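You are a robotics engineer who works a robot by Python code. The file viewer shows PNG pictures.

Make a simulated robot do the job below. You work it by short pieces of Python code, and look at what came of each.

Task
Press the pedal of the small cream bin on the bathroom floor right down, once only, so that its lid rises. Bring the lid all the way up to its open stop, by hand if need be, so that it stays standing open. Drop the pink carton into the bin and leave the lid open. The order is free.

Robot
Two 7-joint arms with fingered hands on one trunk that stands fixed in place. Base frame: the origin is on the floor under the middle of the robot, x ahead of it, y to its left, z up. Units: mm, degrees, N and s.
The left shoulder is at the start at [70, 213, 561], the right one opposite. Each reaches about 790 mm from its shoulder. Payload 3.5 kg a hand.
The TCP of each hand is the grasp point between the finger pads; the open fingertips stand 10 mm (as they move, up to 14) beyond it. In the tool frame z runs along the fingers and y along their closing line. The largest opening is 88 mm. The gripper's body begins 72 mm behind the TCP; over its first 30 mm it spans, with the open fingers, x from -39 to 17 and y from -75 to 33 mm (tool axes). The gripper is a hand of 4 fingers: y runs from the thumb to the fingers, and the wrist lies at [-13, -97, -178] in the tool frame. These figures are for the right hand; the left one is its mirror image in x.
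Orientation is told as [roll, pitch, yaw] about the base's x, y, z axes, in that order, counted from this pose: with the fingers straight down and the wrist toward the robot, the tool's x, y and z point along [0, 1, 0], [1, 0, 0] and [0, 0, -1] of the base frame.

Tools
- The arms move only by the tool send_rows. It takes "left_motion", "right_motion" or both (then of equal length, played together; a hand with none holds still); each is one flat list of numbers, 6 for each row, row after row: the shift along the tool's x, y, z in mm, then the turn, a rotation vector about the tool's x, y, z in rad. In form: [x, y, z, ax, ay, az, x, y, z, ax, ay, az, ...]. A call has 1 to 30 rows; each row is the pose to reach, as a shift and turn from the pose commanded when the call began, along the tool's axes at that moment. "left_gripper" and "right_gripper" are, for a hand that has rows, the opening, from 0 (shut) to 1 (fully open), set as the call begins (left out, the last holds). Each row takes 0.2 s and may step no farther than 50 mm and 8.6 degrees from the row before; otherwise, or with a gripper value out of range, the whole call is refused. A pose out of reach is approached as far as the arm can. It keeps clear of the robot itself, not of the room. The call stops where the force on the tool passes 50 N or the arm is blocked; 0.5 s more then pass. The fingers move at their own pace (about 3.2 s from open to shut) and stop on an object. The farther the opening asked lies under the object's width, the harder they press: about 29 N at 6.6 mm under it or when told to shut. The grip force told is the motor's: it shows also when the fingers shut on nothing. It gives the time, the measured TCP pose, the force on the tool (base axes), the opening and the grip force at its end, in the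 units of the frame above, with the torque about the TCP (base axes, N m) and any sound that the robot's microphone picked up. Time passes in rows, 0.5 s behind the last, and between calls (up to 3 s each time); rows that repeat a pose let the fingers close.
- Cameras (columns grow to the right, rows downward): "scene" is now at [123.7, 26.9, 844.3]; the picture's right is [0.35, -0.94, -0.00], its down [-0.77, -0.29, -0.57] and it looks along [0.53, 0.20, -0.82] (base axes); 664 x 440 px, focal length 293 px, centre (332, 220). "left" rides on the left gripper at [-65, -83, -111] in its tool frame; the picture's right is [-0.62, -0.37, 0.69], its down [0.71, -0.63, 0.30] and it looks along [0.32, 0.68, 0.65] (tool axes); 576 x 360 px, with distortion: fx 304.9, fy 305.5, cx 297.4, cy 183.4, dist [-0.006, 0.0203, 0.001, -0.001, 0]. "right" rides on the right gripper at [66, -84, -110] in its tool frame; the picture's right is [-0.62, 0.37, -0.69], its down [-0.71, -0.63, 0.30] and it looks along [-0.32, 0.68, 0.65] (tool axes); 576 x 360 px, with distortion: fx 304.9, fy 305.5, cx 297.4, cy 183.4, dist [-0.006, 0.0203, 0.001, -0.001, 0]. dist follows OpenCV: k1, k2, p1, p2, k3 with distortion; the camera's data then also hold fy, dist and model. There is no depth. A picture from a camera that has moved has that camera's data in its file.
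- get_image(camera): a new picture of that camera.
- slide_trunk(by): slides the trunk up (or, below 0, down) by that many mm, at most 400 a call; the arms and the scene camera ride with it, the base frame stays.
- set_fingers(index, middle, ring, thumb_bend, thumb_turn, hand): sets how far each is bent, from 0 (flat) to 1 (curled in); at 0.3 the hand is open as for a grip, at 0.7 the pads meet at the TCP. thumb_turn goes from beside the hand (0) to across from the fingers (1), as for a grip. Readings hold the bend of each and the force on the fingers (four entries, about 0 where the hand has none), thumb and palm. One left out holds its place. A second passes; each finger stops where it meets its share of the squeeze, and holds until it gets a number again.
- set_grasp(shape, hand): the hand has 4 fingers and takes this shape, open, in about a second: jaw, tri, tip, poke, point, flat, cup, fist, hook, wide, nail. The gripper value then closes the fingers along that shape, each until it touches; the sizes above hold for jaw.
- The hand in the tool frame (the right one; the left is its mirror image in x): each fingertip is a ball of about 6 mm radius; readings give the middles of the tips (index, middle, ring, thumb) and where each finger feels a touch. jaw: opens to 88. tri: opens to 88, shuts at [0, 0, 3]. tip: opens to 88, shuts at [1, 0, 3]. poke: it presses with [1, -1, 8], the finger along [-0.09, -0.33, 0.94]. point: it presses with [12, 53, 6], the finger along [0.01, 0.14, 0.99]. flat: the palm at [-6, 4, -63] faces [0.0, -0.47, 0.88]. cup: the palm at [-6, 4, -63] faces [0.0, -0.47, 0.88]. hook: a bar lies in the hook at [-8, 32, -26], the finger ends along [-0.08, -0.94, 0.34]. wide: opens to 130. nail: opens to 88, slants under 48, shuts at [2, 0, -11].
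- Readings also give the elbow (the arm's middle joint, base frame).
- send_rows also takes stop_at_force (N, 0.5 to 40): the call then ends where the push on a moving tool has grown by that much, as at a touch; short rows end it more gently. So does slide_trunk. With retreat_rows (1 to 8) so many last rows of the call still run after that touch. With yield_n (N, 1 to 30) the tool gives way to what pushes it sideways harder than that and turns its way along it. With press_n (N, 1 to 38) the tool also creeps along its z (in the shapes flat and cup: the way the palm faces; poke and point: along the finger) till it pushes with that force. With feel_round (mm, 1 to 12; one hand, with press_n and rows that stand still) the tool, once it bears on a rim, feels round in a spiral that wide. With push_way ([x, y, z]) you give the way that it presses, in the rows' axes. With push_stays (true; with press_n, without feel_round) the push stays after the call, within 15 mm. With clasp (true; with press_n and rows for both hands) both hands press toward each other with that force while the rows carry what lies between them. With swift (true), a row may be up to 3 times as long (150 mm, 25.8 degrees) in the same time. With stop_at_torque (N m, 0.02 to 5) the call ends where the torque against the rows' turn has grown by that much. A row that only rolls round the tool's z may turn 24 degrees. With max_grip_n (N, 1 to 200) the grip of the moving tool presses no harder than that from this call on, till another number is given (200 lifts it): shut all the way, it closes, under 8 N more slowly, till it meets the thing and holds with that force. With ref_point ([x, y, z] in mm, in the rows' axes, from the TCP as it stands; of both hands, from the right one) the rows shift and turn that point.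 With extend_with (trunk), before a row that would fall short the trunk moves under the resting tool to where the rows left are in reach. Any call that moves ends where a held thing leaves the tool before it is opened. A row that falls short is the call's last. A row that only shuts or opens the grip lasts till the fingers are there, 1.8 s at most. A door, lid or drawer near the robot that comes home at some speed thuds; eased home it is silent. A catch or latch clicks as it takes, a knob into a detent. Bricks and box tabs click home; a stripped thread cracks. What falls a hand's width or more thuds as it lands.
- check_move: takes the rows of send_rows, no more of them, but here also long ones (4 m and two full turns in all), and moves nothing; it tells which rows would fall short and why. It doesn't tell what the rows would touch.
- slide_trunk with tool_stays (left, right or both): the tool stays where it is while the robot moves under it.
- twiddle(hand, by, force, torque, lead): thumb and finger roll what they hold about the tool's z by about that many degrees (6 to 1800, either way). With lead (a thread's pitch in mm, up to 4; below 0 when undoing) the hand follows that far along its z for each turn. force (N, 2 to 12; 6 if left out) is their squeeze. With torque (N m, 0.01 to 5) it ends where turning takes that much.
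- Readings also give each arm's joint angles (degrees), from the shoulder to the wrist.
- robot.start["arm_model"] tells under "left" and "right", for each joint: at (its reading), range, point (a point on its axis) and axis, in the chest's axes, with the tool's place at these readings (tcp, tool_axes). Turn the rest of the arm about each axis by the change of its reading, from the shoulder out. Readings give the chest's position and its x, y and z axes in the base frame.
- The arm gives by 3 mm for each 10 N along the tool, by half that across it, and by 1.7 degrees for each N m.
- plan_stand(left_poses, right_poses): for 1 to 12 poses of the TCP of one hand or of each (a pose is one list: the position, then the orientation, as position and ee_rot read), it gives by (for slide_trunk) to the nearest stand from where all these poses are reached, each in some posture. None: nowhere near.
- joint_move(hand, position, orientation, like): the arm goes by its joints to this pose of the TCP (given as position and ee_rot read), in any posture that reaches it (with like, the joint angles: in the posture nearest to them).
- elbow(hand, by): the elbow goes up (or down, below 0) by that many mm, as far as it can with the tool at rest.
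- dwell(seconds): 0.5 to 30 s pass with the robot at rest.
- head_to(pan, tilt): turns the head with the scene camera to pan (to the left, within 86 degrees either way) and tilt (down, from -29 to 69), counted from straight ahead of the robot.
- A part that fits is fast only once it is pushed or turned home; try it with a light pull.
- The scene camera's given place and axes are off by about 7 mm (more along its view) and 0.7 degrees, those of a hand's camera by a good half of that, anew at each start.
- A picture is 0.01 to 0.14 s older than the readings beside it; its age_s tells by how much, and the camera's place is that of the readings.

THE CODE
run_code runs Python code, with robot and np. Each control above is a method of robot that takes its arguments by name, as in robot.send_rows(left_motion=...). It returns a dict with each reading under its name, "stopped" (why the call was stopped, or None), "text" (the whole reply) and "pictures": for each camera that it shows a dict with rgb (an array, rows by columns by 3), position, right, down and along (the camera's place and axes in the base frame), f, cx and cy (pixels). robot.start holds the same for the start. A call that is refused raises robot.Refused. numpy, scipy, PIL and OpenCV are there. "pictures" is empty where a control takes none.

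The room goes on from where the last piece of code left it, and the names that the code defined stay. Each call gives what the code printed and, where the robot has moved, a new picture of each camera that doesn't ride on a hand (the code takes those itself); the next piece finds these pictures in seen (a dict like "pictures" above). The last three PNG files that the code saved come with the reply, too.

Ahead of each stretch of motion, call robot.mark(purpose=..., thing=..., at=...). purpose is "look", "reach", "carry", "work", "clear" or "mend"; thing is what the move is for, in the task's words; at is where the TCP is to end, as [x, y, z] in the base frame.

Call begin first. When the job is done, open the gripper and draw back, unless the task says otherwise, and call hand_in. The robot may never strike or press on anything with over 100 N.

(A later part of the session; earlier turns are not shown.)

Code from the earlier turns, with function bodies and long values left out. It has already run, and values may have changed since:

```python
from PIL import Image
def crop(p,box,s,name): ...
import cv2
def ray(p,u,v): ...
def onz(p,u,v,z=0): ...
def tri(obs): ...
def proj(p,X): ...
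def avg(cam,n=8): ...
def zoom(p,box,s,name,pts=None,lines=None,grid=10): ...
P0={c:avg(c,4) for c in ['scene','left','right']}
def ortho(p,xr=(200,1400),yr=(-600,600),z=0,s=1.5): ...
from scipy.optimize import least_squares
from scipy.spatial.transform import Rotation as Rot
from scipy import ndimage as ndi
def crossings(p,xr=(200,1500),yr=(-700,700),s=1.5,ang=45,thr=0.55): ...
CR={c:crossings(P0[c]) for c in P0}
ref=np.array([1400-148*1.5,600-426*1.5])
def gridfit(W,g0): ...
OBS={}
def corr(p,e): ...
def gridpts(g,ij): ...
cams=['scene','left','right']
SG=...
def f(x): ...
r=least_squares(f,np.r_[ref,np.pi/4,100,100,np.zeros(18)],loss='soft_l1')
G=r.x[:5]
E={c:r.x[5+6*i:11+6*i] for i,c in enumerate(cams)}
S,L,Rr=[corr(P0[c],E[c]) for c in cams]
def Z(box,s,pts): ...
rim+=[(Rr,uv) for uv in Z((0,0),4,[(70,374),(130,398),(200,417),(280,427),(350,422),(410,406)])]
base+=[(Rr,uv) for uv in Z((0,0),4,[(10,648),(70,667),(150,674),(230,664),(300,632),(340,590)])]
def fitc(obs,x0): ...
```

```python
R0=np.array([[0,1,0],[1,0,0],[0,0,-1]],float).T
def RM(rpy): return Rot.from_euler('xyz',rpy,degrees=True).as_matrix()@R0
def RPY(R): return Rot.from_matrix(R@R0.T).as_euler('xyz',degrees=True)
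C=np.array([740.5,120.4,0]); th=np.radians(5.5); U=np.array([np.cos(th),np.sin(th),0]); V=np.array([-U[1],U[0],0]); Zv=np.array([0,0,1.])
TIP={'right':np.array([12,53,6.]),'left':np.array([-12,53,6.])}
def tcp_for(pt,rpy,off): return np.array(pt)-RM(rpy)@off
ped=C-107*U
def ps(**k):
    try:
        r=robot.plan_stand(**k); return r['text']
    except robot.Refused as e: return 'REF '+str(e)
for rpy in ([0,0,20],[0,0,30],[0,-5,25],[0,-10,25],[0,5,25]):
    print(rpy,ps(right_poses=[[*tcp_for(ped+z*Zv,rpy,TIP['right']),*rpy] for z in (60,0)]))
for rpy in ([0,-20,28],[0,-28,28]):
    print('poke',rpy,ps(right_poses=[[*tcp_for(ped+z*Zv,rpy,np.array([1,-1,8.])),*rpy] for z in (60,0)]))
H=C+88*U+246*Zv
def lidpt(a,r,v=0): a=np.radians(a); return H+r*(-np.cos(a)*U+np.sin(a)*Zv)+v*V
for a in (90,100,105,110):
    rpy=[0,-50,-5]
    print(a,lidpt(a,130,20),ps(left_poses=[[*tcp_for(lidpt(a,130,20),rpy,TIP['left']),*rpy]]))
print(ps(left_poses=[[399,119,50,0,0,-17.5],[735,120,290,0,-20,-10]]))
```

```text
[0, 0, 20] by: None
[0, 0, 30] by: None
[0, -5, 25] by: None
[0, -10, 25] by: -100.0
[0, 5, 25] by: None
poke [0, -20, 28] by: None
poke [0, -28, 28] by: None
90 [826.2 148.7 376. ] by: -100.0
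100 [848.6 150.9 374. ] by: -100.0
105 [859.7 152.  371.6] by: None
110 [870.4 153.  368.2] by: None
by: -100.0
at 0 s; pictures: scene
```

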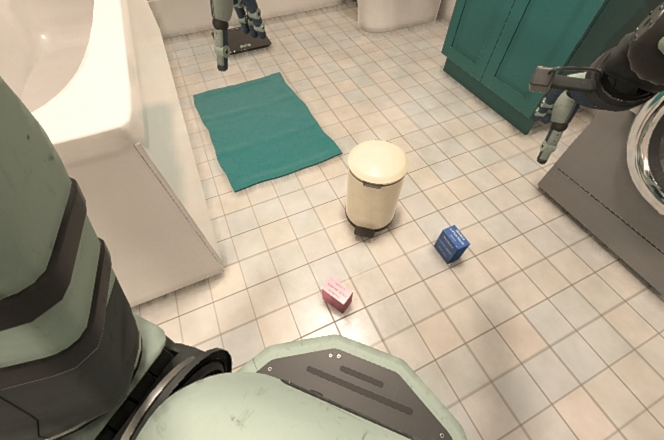

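```python
AM=robot.start['arm_model']
CH=np.array(robot.start['chest position']); CA=np.array(robot.start['chest axes']).T
def fk(h,q,ch,ca=CA):
    m=AM[h]; R=np.eye(3); t=np.zeros(3); pts=[]
    for i in range(7):
        p=np.array(m['point'][i]); a=np.array(m['axis'][i]); a=a/np.linalg.norm(a)
        pts.append(ch+ca@(R@p+t))
        Ri=Rot.from_rotvec(a*np.radians(q[i]-m['at'][i])).as_matrix()
        t=R@(p-Ri@p)+t; R=R@Ri
    return ch+ca@(R@np.array(m['tcp'])+t), ca@R@np.array(m['tool_axes']).T, np.array(pts)
def ik(h,p,R,ch,q0):
    lo,hi=np.array(AM[h]['range']).T
    q0=np.clip(q0,lo+.1,hi-.1)
    def f(q):
        P,Q,_=fk(h,q,ch); return np.r_[P-p,Rot.from_matrix(Q@R.T).as_rotvec()*300,(q-q0)*.01]
    r=least_squares(f,q0,bounds=(lo,hi)); return r.x,np.linalg.norm(r.fun[:6])
for h in AM: print(fk(h,AM[h]['at'],CH)[0],robot.start[h+'_position'])
ch=CH-[0,0,124]
for rpy in ([0,0,25],[0,0,35],[0,-5,25],[0,-5,35],[0,-10,25],[0,-10,35],[0,-5,45],[0,-15,35]):
    p=tcp_for(ped+5*Zv,rpy,TIP['right']); q,e=ik('right',p,RM(rpy),ch,np.array(AM['right']['at']))
    pts=fk('right',q,ch)[2]
    print(rpy,q,round(e,1),'elb',pts[3],'wr',pts[5],np.linalg.norm(pts[5]-pts[1]).round(),'cam',p+RM(rpy)@[66,-84,-110],ps(right_poses=[[*(p+24*Zv),*rpy]]))
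for a in (70,90,100,105,110):
  for r_ in (130,100):
    rpy=[0,-45,-5]
    p=tcp_for(lidpt(a,r_,20),rpy,TIP['left']); q,e=ik('left',p,RM(rpy),ch,np.array(AM['left']['at']))
    pts=fk('left',q,ch)[2]
    print(a,r_,q,round(e,1),'elb',pts[3],'wr',pts[5],np.linalg.norm(pts[5]-pts[1]).round(),'cam',p+RM(rpy)@[-66,-84,-110])
```

```text
[478.8 296.4 644.8] [480.7, 297.0, 643.6]
[ 554.8 -145.5  555.5] [555.8, -146.4, 555.2]
[0, 0, 25] [ 86.  -17.7  27.2  49.8  17.1   2.4 -24. ] 0.0 elb [ 344.8 -109.9  391.2] wr [508.5  24.5 188.9] 556.0 cam [487.  101.2 121. ] by: -100.0
[0, 0, 35] [ 85.2 -14.5  26.5  47.8   9.4  -2.7 -34.6] 0.0 elb [ 349.4 -125.8  386.4] wr [525.3   4.  188.9] 561.0 cam [490.8  75.8 121. ] by: -100.0
[0, -5, 25] [ 85.9 -16.3  26.9  54.4  14.1  11.  -24. ] 0.0 elb [ 347.2 -117.   390.4] wr [494.5  18.  175.1] 549.0 cam [478.3  97.1 108.6] by: -100.0
[0, -5, 35] [ 85.  -12.5  26.2  52.3   5.1   5.3 -35.4] 0.0 elb [ 352.1 -135.7  385.4] wr [512.7  -4.8 175.1] 554.0 cam [482.9  70.3 108.6] by: -100.0
[0, -10, 25] [ 85.1 -15.5  25.6  57.2  10.6  18.9 -24. ] 0.0 elb [ 347.9 -121.2  386. ] wr [481.7  12.  160.1] 544.0 cam [470.6  93.6  95.4] by: -100.0
[0, -10, 35] [ 84.1 -11.2  24.9  55.1   0.2  12.4 -36.3] 0.0 elb [ 352.9 -142.8  380.2] wr [501.  -13.  160.1] 549.0 cam [476.   65.4  95.4] by: -100.0
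[0, -5, 45] [ 82.3  -9.9  26.5  46.   -1.7  -4.1 -46.3] 0.0 elb [ 352.5 -148.8  371.5] wr [534.5 -24.2 175.1] 565.0 cam [492.2  44.7 108.6] by: None
[0, -15, 35] [ 82.4 -10.6  22.7  56.2  -5.1  18.7 -37.3] 0.0 elb [ 352.2 -147.1  371.6] wr [490.5 -20.3 143.8] 547.0 cam [470.   61.3  81.6] by: -100.0
70 130 [124.3 -16.  -15.6  82.2  -4.8  39.3  18.4] 0.0 elb [321.9 139.8 574.1] wr [549.  189.5 392.2] 482.0 cam [599.  106.3 353.3]
70 100 [119.1 -14.2 -14.6  77.7  -3.3  40.   17.3] 0.0 elb [335.2 148.1 551.6] wr [559.2 190.5 364. ] 495.0 cam [609.2 107.3 325.1]
90 130 [117.5 -13.2 -18.3  66.2  -5.7  30.3  18.9] 0.0 elb [339.4 155.  545.4] wr [593.3 193.7 400. ] 525.0 cam [643.3 110.5 361.2]
90 100 [113.9 -12.4 -17.   65.   -4.2  32.7  18. ] 0.0 elb [346.5 158.4 528.2] wr [593.3 193.8 370. ] 528.0 cam [643.3 110.5 331.2]
100 130 [112.4 -11.2 -19.4  55.8  -5.7  25.3  19.3] 0.0 elb [349.7 165.4 522.1] wr [615.8 195.9 398.1] 547.0 cam [665.7 112.7 359.2]
100 100 [110.  -11.1 -18.   57.   -4.3  28.8  18.3] 0.0 elb [353.2 165.6 510. ] wr [610.6 195.4 368.5] 545.0 cam [660.5 112.2 329.6]
105 130 [109.3 -10.1 -20.   49.7  -5.7  22.5  19.6] 0.0 elb [354.8 171.4 507.3] wr [626.8 197.  395.6] 558.0 cam [676.7 113.8 356.7]
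105 100 [107.8 -10.3 -18.5  52.5  -4.3  26.6  18.5] 0.0 elb [356.5 169.8 499. ] wr [619.  196.2 366.6] 554.0 cam [669.  113.  327.7]
110 130 [105.7  -8.8 -20.7  42.7  -5.5  19.3  19.9] 0.0 elb [359.6 178.4 489.5] wr [637.5 198.  392.2] 569.0 cam [687.5 114.8 353.3]
110 100 [105.2  -9.4 -19.   47.6  -4.2  24.4  18.8] 0.0 elb [359.6 174.4 486.4] wr [627.3 197.  364. ] 562.0 cam [677.3 113.8 325.1]
at 0 s; pictures: scene
```

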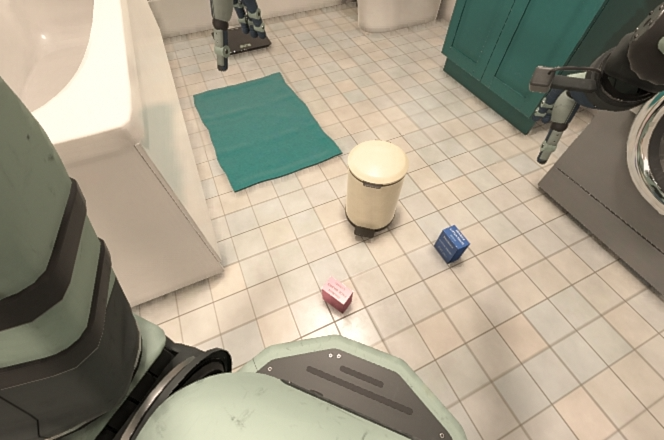

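```python
from scipy.interpolate import CubicSpline, PchipInterpolator
from scipy.spatial.transform import Slerp
ST={'r':robot.start}
def keep(r): ST['r']=r; return r
def pose(h): r=ST['r']; return np.array(r[h+'_position']),RM(r[h+'_ee_rot'])
def path(h,wps,step=40,ang=7,n=None):
    p0,Q0=pose(h)
    Ps=np.array([p0]+[w[0] for w in wps],float); rv=np.array([np.zeros(3)]+[Rot.from_matrix(Q0.T@RM(w[1])).as_rotvec() for w in wps])
    d=np.maximum(np.linalg.norm(np.diff(Ps,axis=0),axis=1)/step,np.degrees(np.linalg.norm(np.diff(rv,axis=0),axis=1))/ang)
    s=np.r_[0,np.cumsum(d)]
    F=PchipInterpolator(s,np.c_[Ps,rv])
    if n is None: n=int(min(30,max(2,np.ceil(s[-1]*1.35)+1)))
    t=(np.arange(n)+.5)/n; v=np.minimum(1,np.minimum(t,1-t)/.25); u=np.cumsum(v)/v.sum()*s[-1]
    W=F(u); rows=np.c_[(W[:,:3]-p0)@Q0,W[:,3:]]
    return rows,W[:,:3]
def show(r,hs=('left','right')):
    print('t',r['time_s'],'stopped',r['stopped'],'chest',r.get('chest position'),{k:v for k,v in r.items() if 'sound' in k or 'mean' in k})
    for h in hs: print(h,{k[len(h)+1:]:v for k,v in r.items() if k.startswith(h+'_')})
def go(h,wps,step=40,ang=7,n=None,**k):
    rows,_=path(h,wps,step,ang,n)
    r=keep(robot.send_rows(**{h+'_motion':rows.ravel().tolist()},**k)); show(r,(h,)); return r
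def chk(h,wps,step=40,ang=7,n=None):
    rows,_=path(h,wps,step,ang,n); return robot.check_move(**{h+'_motion':rows.ravel().tolist()})['text']
rp=[0,-4,25]
pre=tcp_for(ped-14*U-8*V+75*Zv,rp,TIP['right'])
robot.mark(purpose='reach',thing='pedal of the small cream bin',at=pre.round().tolist())
show(keep(robot.slide_trunk(by=-122)))
show(keep(robot.set_grasp(shape='point',hand='right')),('right',))
print(chk('right',[(pre,rp),(tcp_for(ped+5*Zv,rp,TIP['right']),rp)]))
```

```text
t 2.0 stopped None chest [1.4, -0.9, 437.6] {}
left {'position': [480.2, 295.9, 523.7], 'ee_rot': [0.0, 0.1, 0.0], 'ft_force': [1.0, -0.5, 0.0], 'torque': [-0.01, -0.05, 0.02], 'width': 87.6, 'finger_force': 0.1, 'shape': 'jaw', 'bend': [0.3, 0.3, 0.3, 0.3, 0.97], 'finger forces': [0.0, 0.0, 0.0, 0.0, 0.0, 0.0], 'fingertips': [[-5.7, 48.7, 2.1], [9.1, 49.7, 3.0], [23.2, 49.7, -0.1], [0.7, -49.9, 1.2]], 'joint angles': [169.8, -12.2, -41.6, 97.8, -47.8, -36.6, 8.7], 'elbow': [141.9, 166.9, 724.1]}
right {'position': [555.8, -147.0, 433.9], 'ee_rot': [0.1, 0.1, -0.1], 'ft_force': [0.0, 0.3, 0.4], 'torque': [0.02, 0.01, 0.02], 'width': 87.8, 'finger_force': 0.0, 'shape': 'jaw', 'bend': [0.3, 0.3, 0.3, 0.3, 0.97], 'finger forces': [0.0, 0.0, 0.0, 0.0, 0.1, 0.0], 'fingertips': [[4.1, 48.5, 1.5], [-9.5, 49.7, 2.5], [-23.4, 49.8, 0.1], [0.8, -50.3, 0.2]], 'joint angles': [154.7, 15.9, 36.1, 95.7, 42.4, -22.3, -13.5], 'elbow': [213.4, -277.5, 691.5]}
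t 3.6 stopped None chest [1.4, -0.9, 437.5] {}
right {'position': [555.3, -148.0, 433.4], 'ee_rot': [0.1, 0.1, -0.1], 'ft_force': [-0.1, -0.2, -0.3], 'torque': [-0.01, -0.01, -0.03], 'width': 0.1, 'finger_force': 0.1, 'shape': 'point', 'bend': [0.25, 0.96, 0.97, 0.98, 0.57], 'finger forces': [0.0, 0.0, 0.0, 0.0, 0.0, 0.0], 'fingertips': [[11.8, 57.2, -1.8], [-9.1, -6.3, -44.5], [-21.3, -8.4, -49.3], [15.8, 27.7, -23.8]], 'joint angles': [154.6, 15.9, 36.1, 95.8, 42.4, -22.2, -13.5], 'elbow': [214.5, -278.4, 688.4]}
every row is in reach
right fingertips at the last pose, as now bent (base frame): [[637.0, 113.0, 13.0], [586.0, 67.0, 51.0], [590.0, 54.0, 56.0], [608.0, 104.0, 32.0]]
at 4 s; pictures: scene
```

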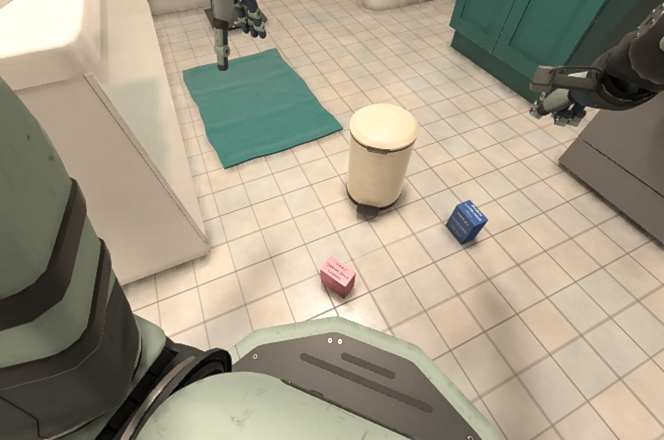

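```python
def snap(c,n=3): return corr(avg(c,n),E[c])
P1={c:snap(c) for c in cams}
TIPC=np.array([11.8,57.2,-1.8])
pre=tcp_for(ped-12*U-6*V+78*Zv,rp,TIPC)
robot.mark(purpose='reach',thing='pedal of the small cream bin',at=pre.round().tolist())
r=go('right',[(pre,rp)])
P2={c:snap(c) for c in cams}
def circ(c,r,z): t=np.linspace(0,2*np.pi,60); return np.c_[c[0]+r*np.cos(t),c[1]+r*np.sin(t),np.full(60,z)]
pedL=[C-a*U+b*V+24*Zv for a,b in [(82,32),(121,32),(121,-32),(82,-32)]]
zoom(P2['right'],(0,0,576,360),2,'r.png',pts=[ped+24*Zv,pose('right')[0]+pose('right')[1]@r['right_fingertips'][0]],lines=[pedL,circ(C,87,0)],grid=50)
zoom(P2['left'],(0,0,576,360),2,'l.png',grid=50)
zoom(P1['scene'],(310,247,370,307),16,'a.png')
```

```text
t 7.8 stopped None chest [0.5, 0.2, 440.2] {}
right {'position': [577.1, 68.8, 72.5], 'ee_rot': [-0.2, -4.0, 24.9], 'ft_force': [0.0, -0.1, 0.3], 'torque': [-0.02, -0.05, 0.02], 'width': 80.9, 'finger_force': 0.1, 'shape': 'point', 'bend': [0.29, 1.0, 1.0, 0.98, 0.87], 'finger forces': [0.1, 0.0, 0.1, 0.0, 0.0, 0.0], 'fingertips': [[11.4, 53.4, -0.4], [-8.4, -6.0, -47.4], [-20.9, -7.9, -52.8], [14.7, 26.3, -23.2]], 'joint angles': [100.2, -12.7, 31.8, 72.1, 18.2, 13.5, -20.1], 'elbow': [354.0, -132.8, 463.8]}
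at 8 s; pictures: scene, r.png, l.png, a.png
```

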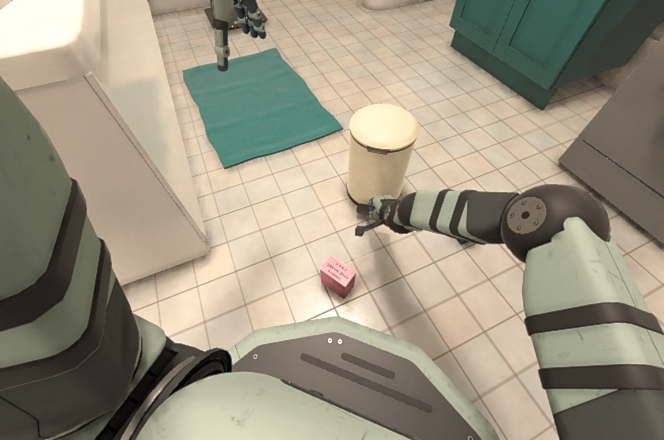

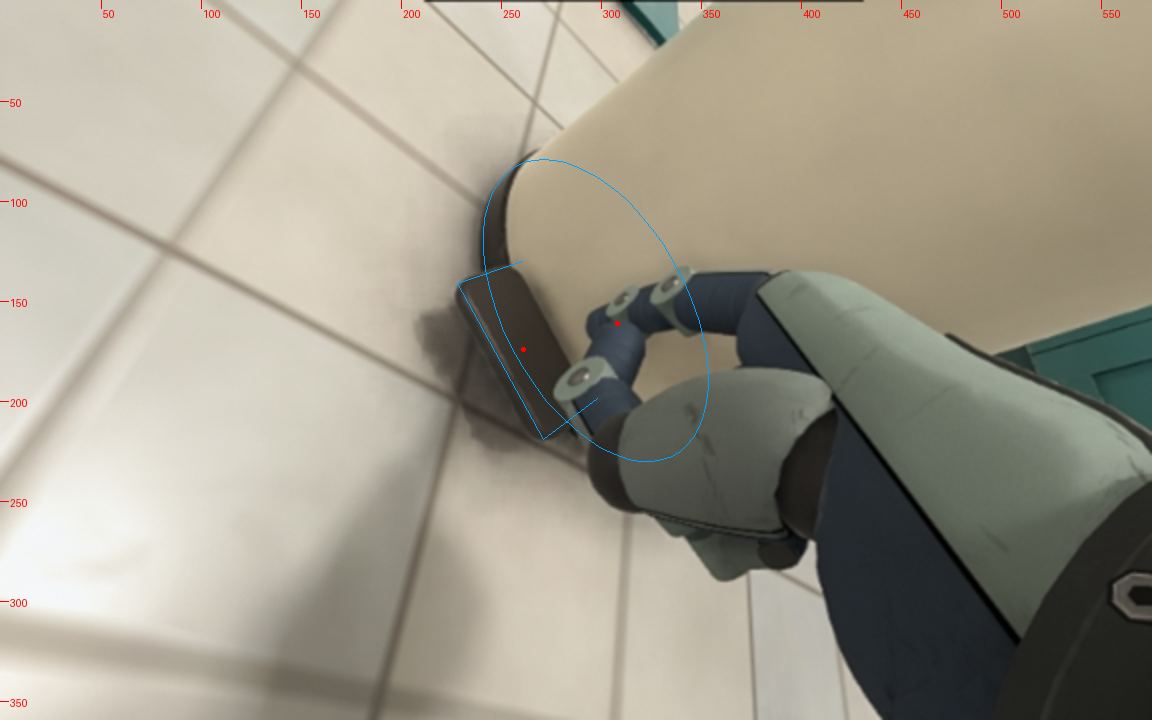

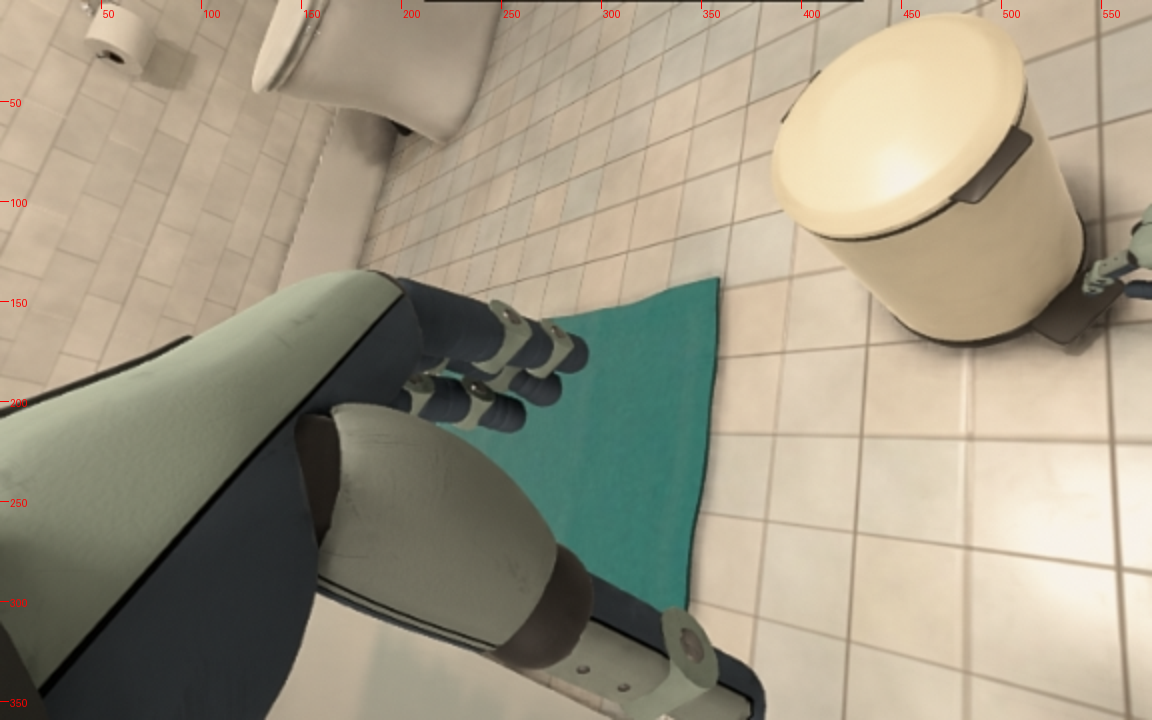

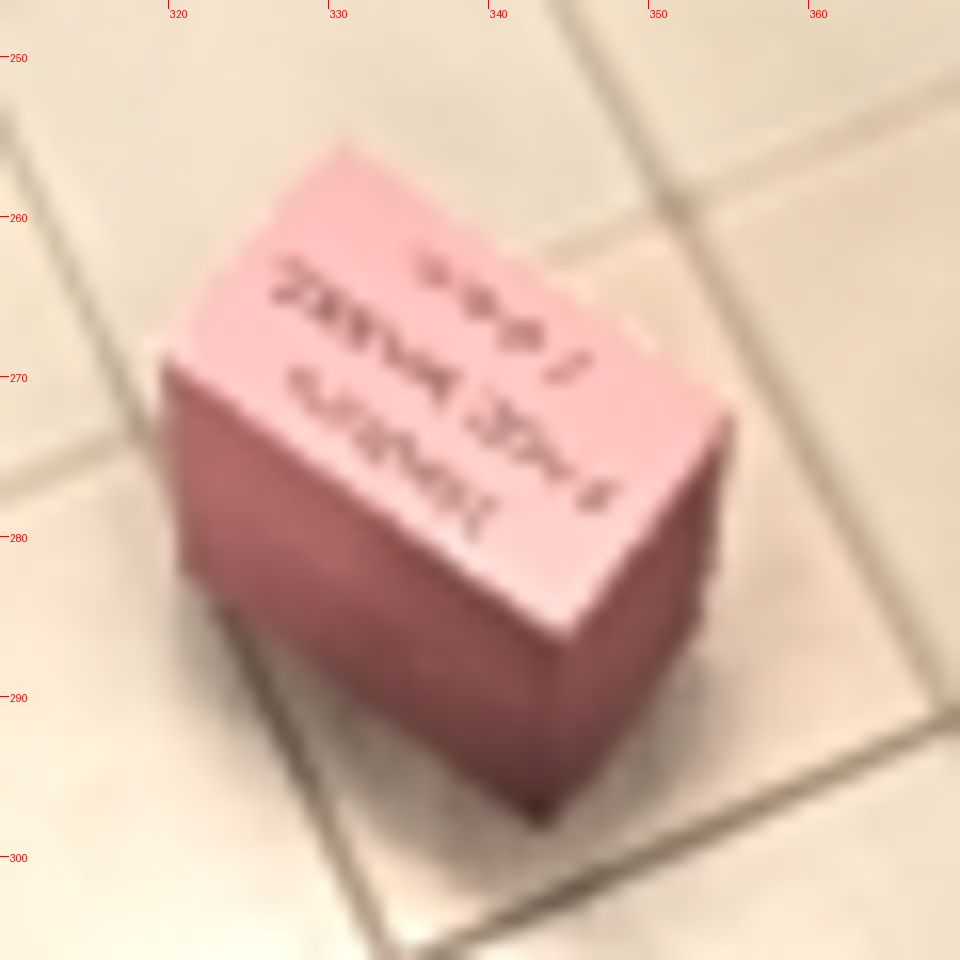

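```python
pedL2=[C-a*U+b*V+29*Zv for a,b in [(82,32),(121,32),(121,-32),(82,-32)]]
zoom(P2['right'],(200,60,360,240),6,'r.png',lines=[pedL,pedL2])
zoom(P1['left'],(480,110,576,190),10,'l.png',lines=[pedL,pedL2])
p=dict(P2['right']); p['rgb']=np.clip(p['rgb'].astype(float)*2.2,0,255).astype(np.uint8)
zoom(p,(200,60,360,240),6,'a.png')
S1=P1['scene']
for uv in [(321,282),(343.3,298.5),(353.3,285.5)]: print('carton bottom',onz(S1,*uv))
for z in (70,75,80):
    print(z,[onz(S1,*uv,z) for uv in [(319.5,268.5),(344.8,286.3),(355.6,271.8),(331,255.2)]])
```

```text
carton bottom [386.7 159.3   0. ]
carton bottom [365.3  90.4   0. ]
carton bottom [406.8  77.5   0. ]
70 [array([391.4, 162.3,  70. ]), array([369.9,  90.3,  70. ]), array([413.5,  77.9,  70. ]), array([434.8, 148.9,  70. ])]
75 [array([389.3, 161.3,  75. ]), array([368. ,  89.8,  75. ]), array([411.2,  77.5,  75. ]), array([432.3, 148. ,  75. ])]
80 [array([387.2, 160.2,  80. ]), array([366.1,  89.3,  80. ]), array([408.9,  77.1,  80. ]), array([429.9, 147. ,  80. ])]
at 8 s; pictures: r.png, l.png, a.png
```

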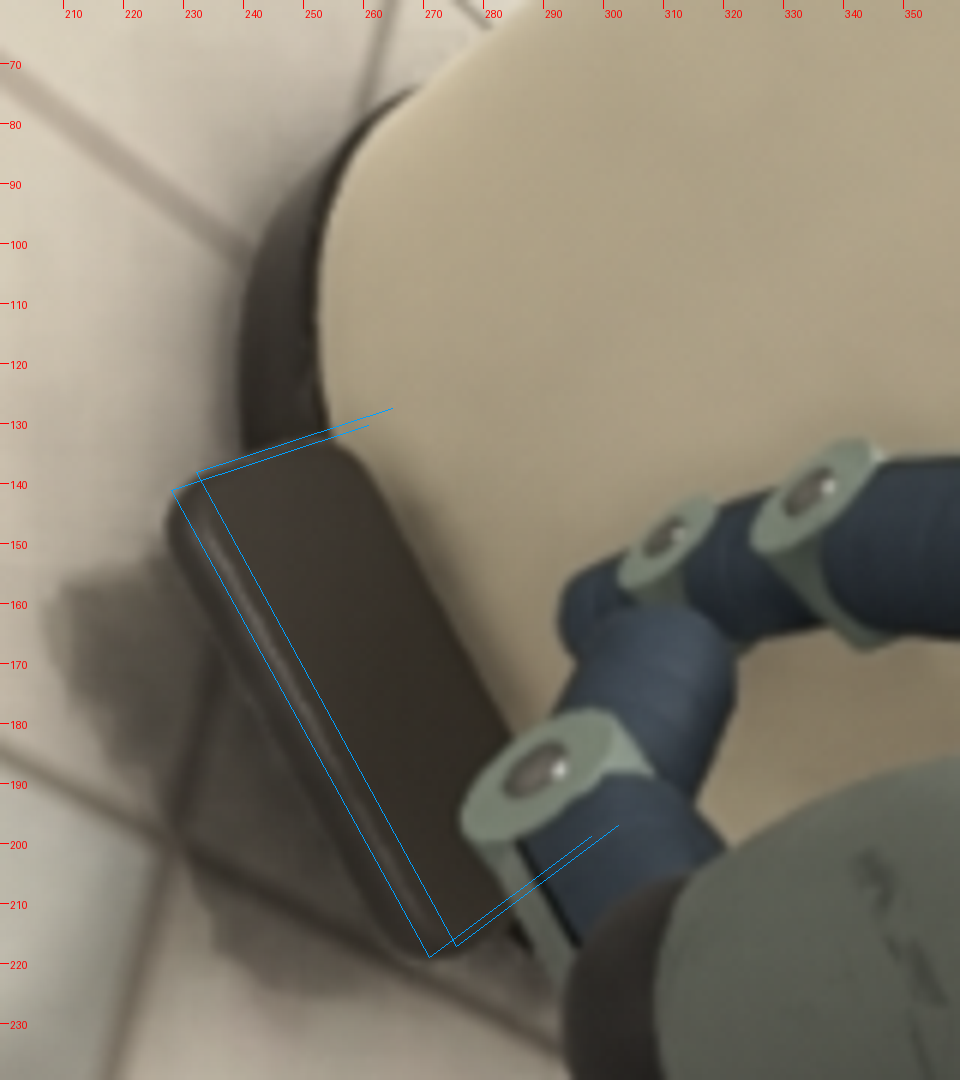

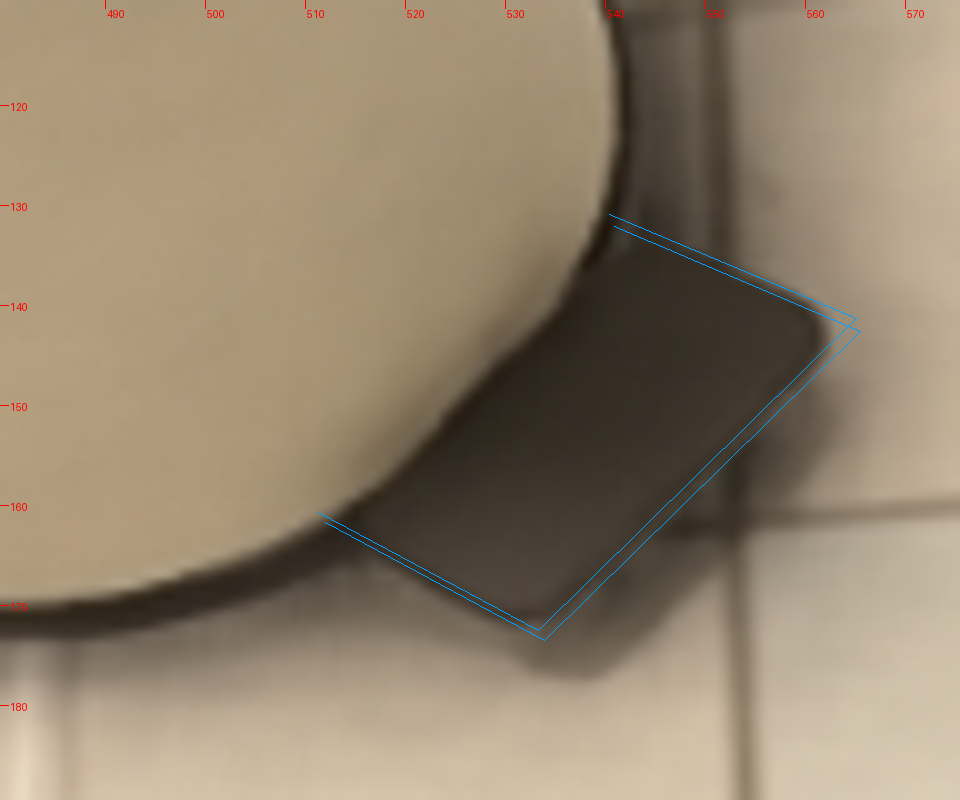

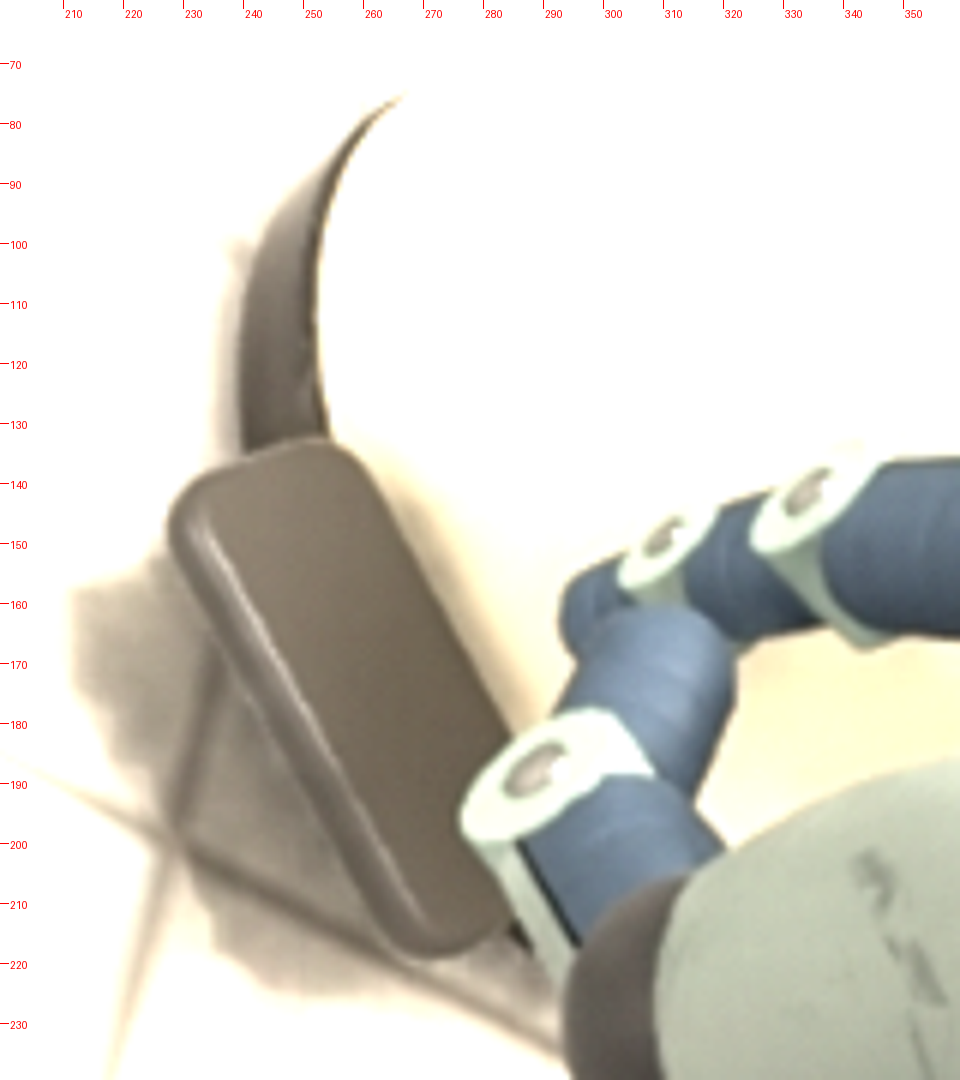

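```python
TIPC=np.array([11.4,53.4,-0.4]); ped=C-104.5*U
def tipw(h,i=0): p,Q=pose(h); return p+Q@ST['r'][h+'_fingertips'][i]
a=tcp_for(ped+38*Zv,rp,TIPC); b=tcp_for(ped+20*Zv,rp,TIPC)
p0,Q0=pose('right')
rows,_=path('right',[(a,rp)],n=4)
ext=[np.r_[(a+(b-a)*k/6-p0)@Q0,rows[-1,3:]] for k in range(1,7)]
robot.mark(purpose='work',thing='pedal of the small cream bin',at=(b-4*Zv).round().tolist())
r=keep(robot.send_rows(right_motion=np.vstack([rows,ext]).ravel().tolist())); show(r,('right',)); print(tipw('right'))
P3={c:snap(c,1) for c in cams}
zoom(P3['right'],(150,40,390,260),4,'r.png',lines=[pedL,circ(C,87,0)])
zoom(P3['left'],(300,0,576,220),4,'l.png',lines=[circ(C,85.6,236.3)])
```

```text
t 10.1 stopped None chest [1.2, 0.2, 439.4] {}
right {'position': [593.9, 78.1, 18.1], 'ee_rot': [0.2, -4.5, 25.2], 'ft_force': [-1.4, -0.4, 4.0], 'torque': [0.11, -0.14, 0.02], 'width': 0.0, 'finger_force': 0.1, 'shape': 'point', 'bend': [0.28, 1.0, 1.0, 0.98, 0.87], 'finger forces': [3.8, 0.0, 0.1, 0.0, 0.0, 0.0], 'fingertips': [[11.2, 53.5, 0.8], [-8.4, -6.0, -47.4], [-20.9, -7.9, -52.8], [14.7, 26.3, -23.2]], 'touch': [[11.2, 54.2, 3.7], None, None, None], 'joint angles': [86.4, -14.4, 32.1, 54.5, 16.4, 10.5, -28.5], 'elbow': [350.3, -122.8, 394.9]}
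[637.4 111.   21.5]
at 10 s; pictures: scene, r.png, l.png
```

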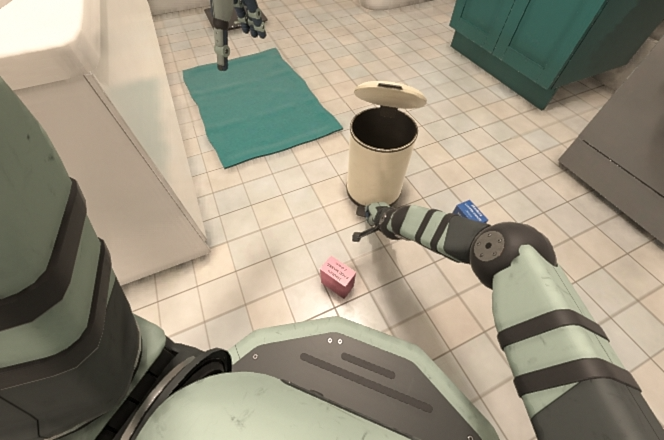

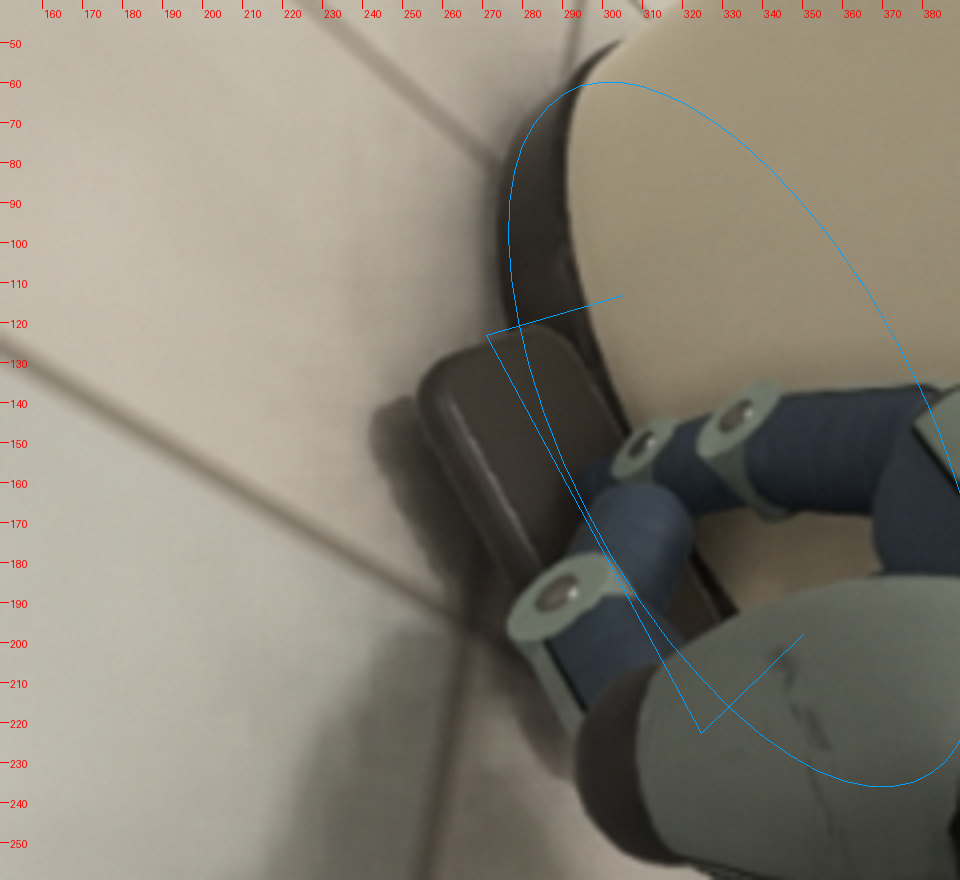

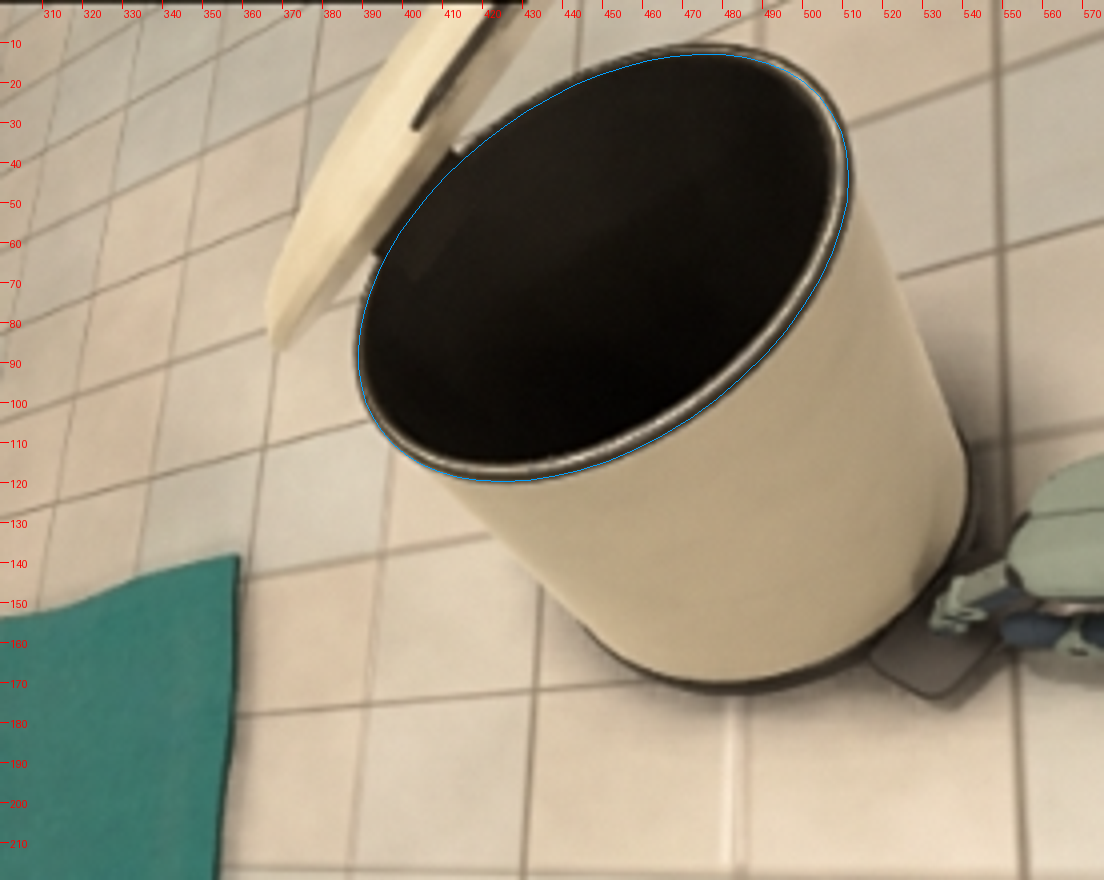

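```python
def shift(h,d,n,hold=0,**k):
    p0,Q0=pose(h); rows=[np.r_[(np.array(d,float)*min(i,n)/n)@Q0,0,0,0] for i in range(1,n+hold+1)]
    r=keep(robot.send_rows(**{h+'_motion':np.ravel(rows).tolist()},**k)); show(r,(h,)); return r
r=shift('right',[0,0,-6],3); print(tipw('right'))
def lidline(a):
    t=np.linspace(0,2*np.pi,60); return [lidpt(a,88+86*np.cos(x),86*np.sin(x)) for x in t]
P4={c:snap(c,1) for c in cams}
zoom(P4['right'],(150,40,390,260),4,'r.png',lines=[pedL,circ(C,87,0)])
zoom(P4['left'],(300,0,576,220),4,'l.png',lines=[circ(C,85.6,236.3),lidline(60),lidline(75)])
zoom(P4['scene'],(330,50,450,170),8,'a.png',lines=[circ(C,85.6,236.3),lidline(60),lidline(75)])
```

```text
t 11.4 stopped None chest [1.2, 0.2, 439.4] {}
right {'position': [594.7, 78.0, 11.2], 'ee_rot': [0.1, -4.5, 25.2], 'ft_force': [-1.1, -0.7, 4.2], 'torque': [0.12, -0.19, 0.04], 'width': 0.0, 'finger_force': 0.0, 'shape': 'point', 'bend': [0.28, 1.0, 1.0, 0.98, 0.87], 'finger forces': [4.0, 0.1, 0.0, 0.0, 0.0, 0.1], 'fingertips': [[12.1, 53.5, 0.2], [-8.4, -6.0, -47.4], [-20.9, -7.9, -52.8], [14.7, 26.3, -23.2]], 'touch': [[10.2, 56.4, 4.3], None, None, None], 'joint angles': [84.9, -14.7, 31.5, 52.6, 15.9, 10.1, -28.9], 'elbow': [346.1, -122.2, 387.8]}
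[637.8 111.7  15.2]
at 11 s; pictures: scene, r.png, l.png, a.png
```

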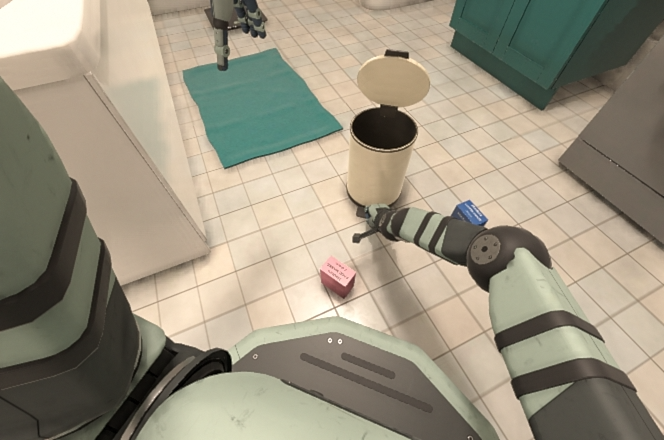

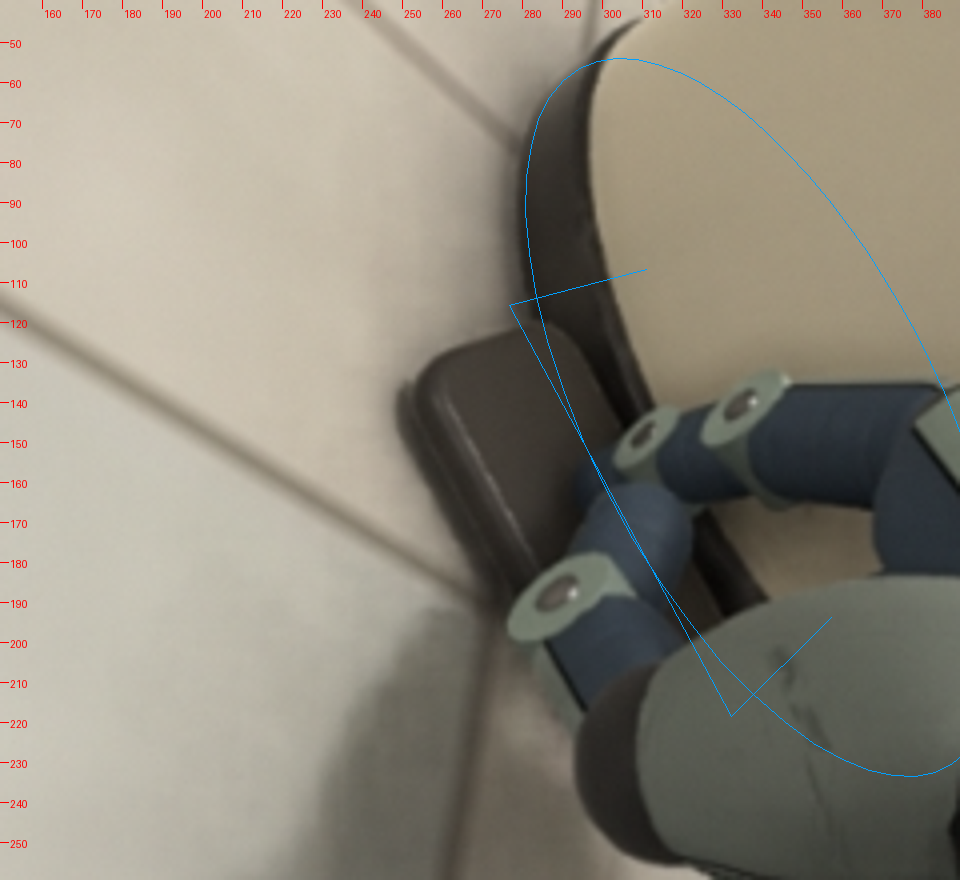

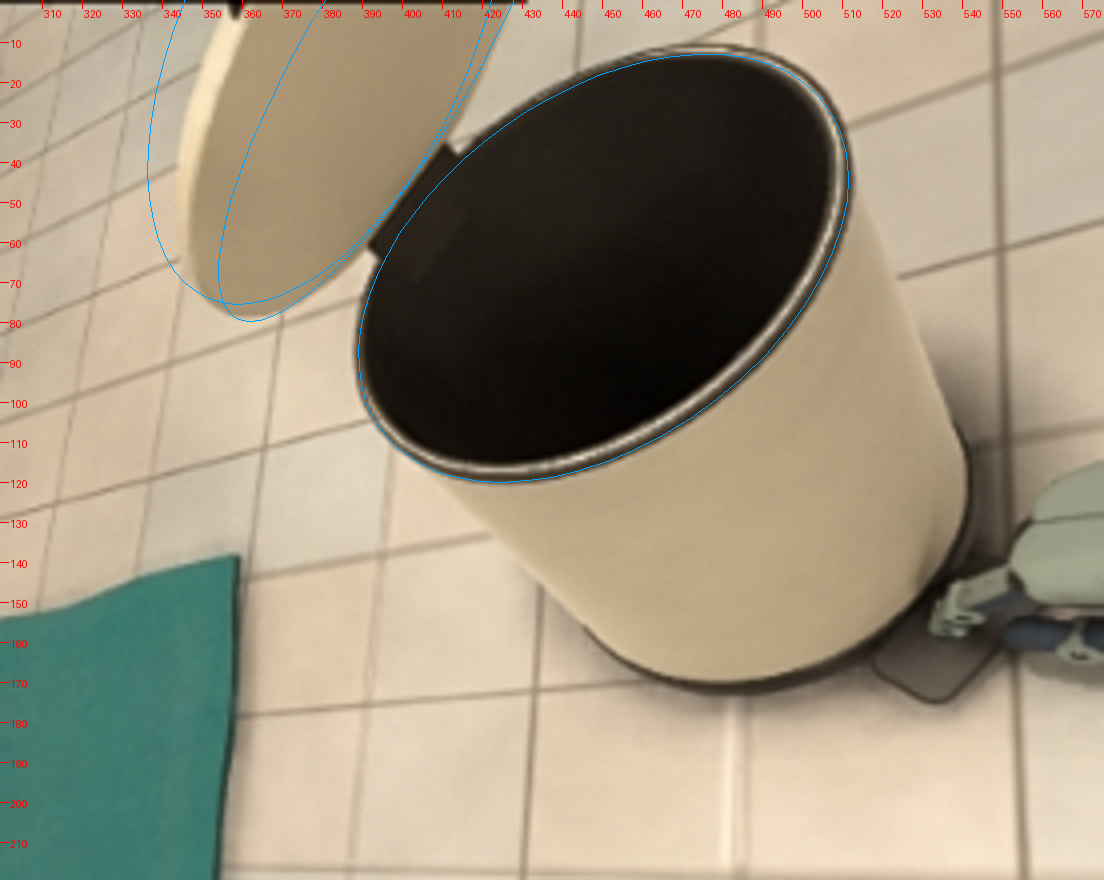

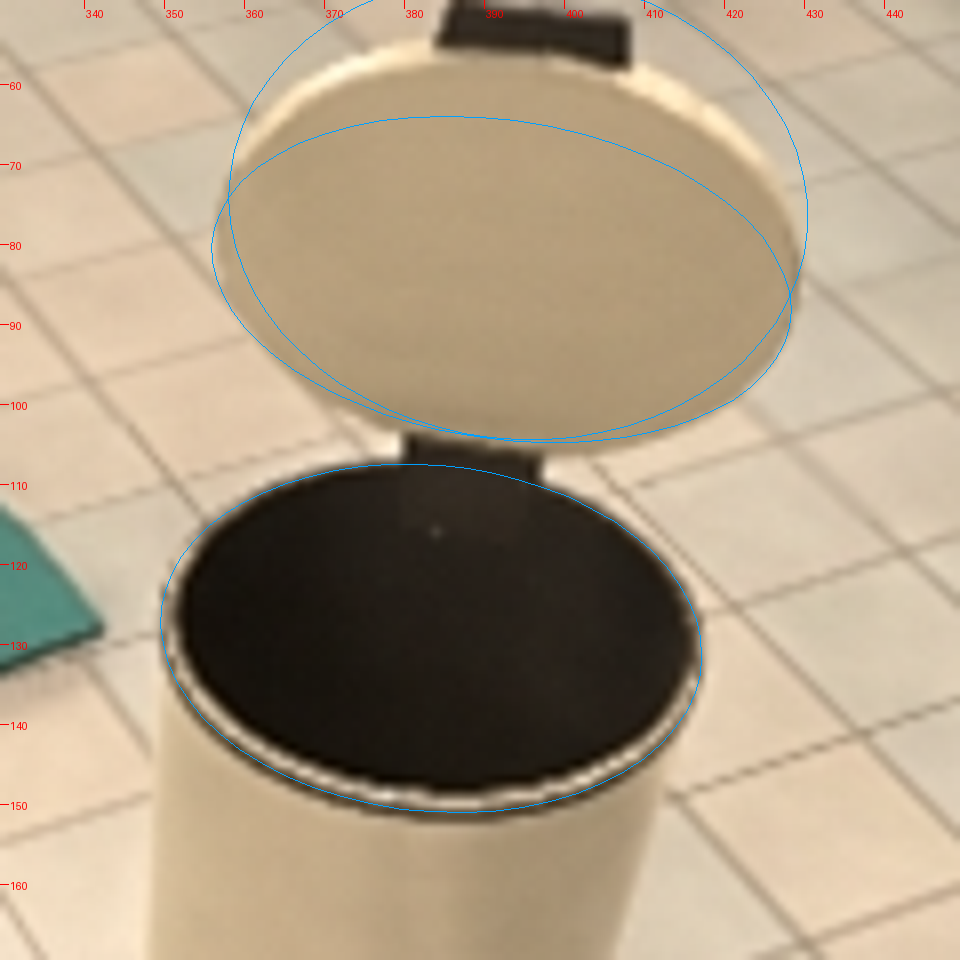

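```python
r=shift('right',[0,0,-4.5],3); print(tipw('right'))
P4={c:snap(c,1) for c in cams}
zoom(P4['right'],(150,40,390,260),4,'r.png',lines=[pedL,circ(C,87,0)])
zoom(P4['left'],(300,0,576,220),4,'l.png',lines=[circ(C,85.6,236.3),lidline(60),lidline(75)])
zoom(P4['scene'],(320,20,460,160),7,'a.png',lines=[circ(C,85.6,236.3),lidline(60),lidline(75)])
```

```text
t 12.5 stopped None chest [1.1, 0.2, 439.4] {}
right {'position': [596.0, 78.0, 11.6], 'ee_rot': [0.1, -5.4, 25.3], 'ft_force': [-5.4, -1.6, 11.8], 'torque': [0.4, -0.59, 0.12], 'width': 0.0, 'finger_force': 0.0, 'shape': 'point', 'bend': [0.29, 1.0, 1.0, 0.98, 0.87], 'finger forces': [12.6, 0.0, 0.1, 0.1, 0.0, 0.0], 'fingertips': [[12.1, 53.5, 0.2], [-8.4, -6.0, -47.4], [-20.9, -7.9, -52.8], [14.7, 26.3, -23.2]], 'touch': [[9.9, 56.6, 4.4], None, None, None], 'joint angles': [84.6, -14.6, 31.2, 52.7, 15.1, 11.1, -29.0], 'elbow': [346.6, -122.0, 387.4]}
[639.  111.7  16.5]
at 12 s; pictures: scene, r.png, l.png, a.png
```

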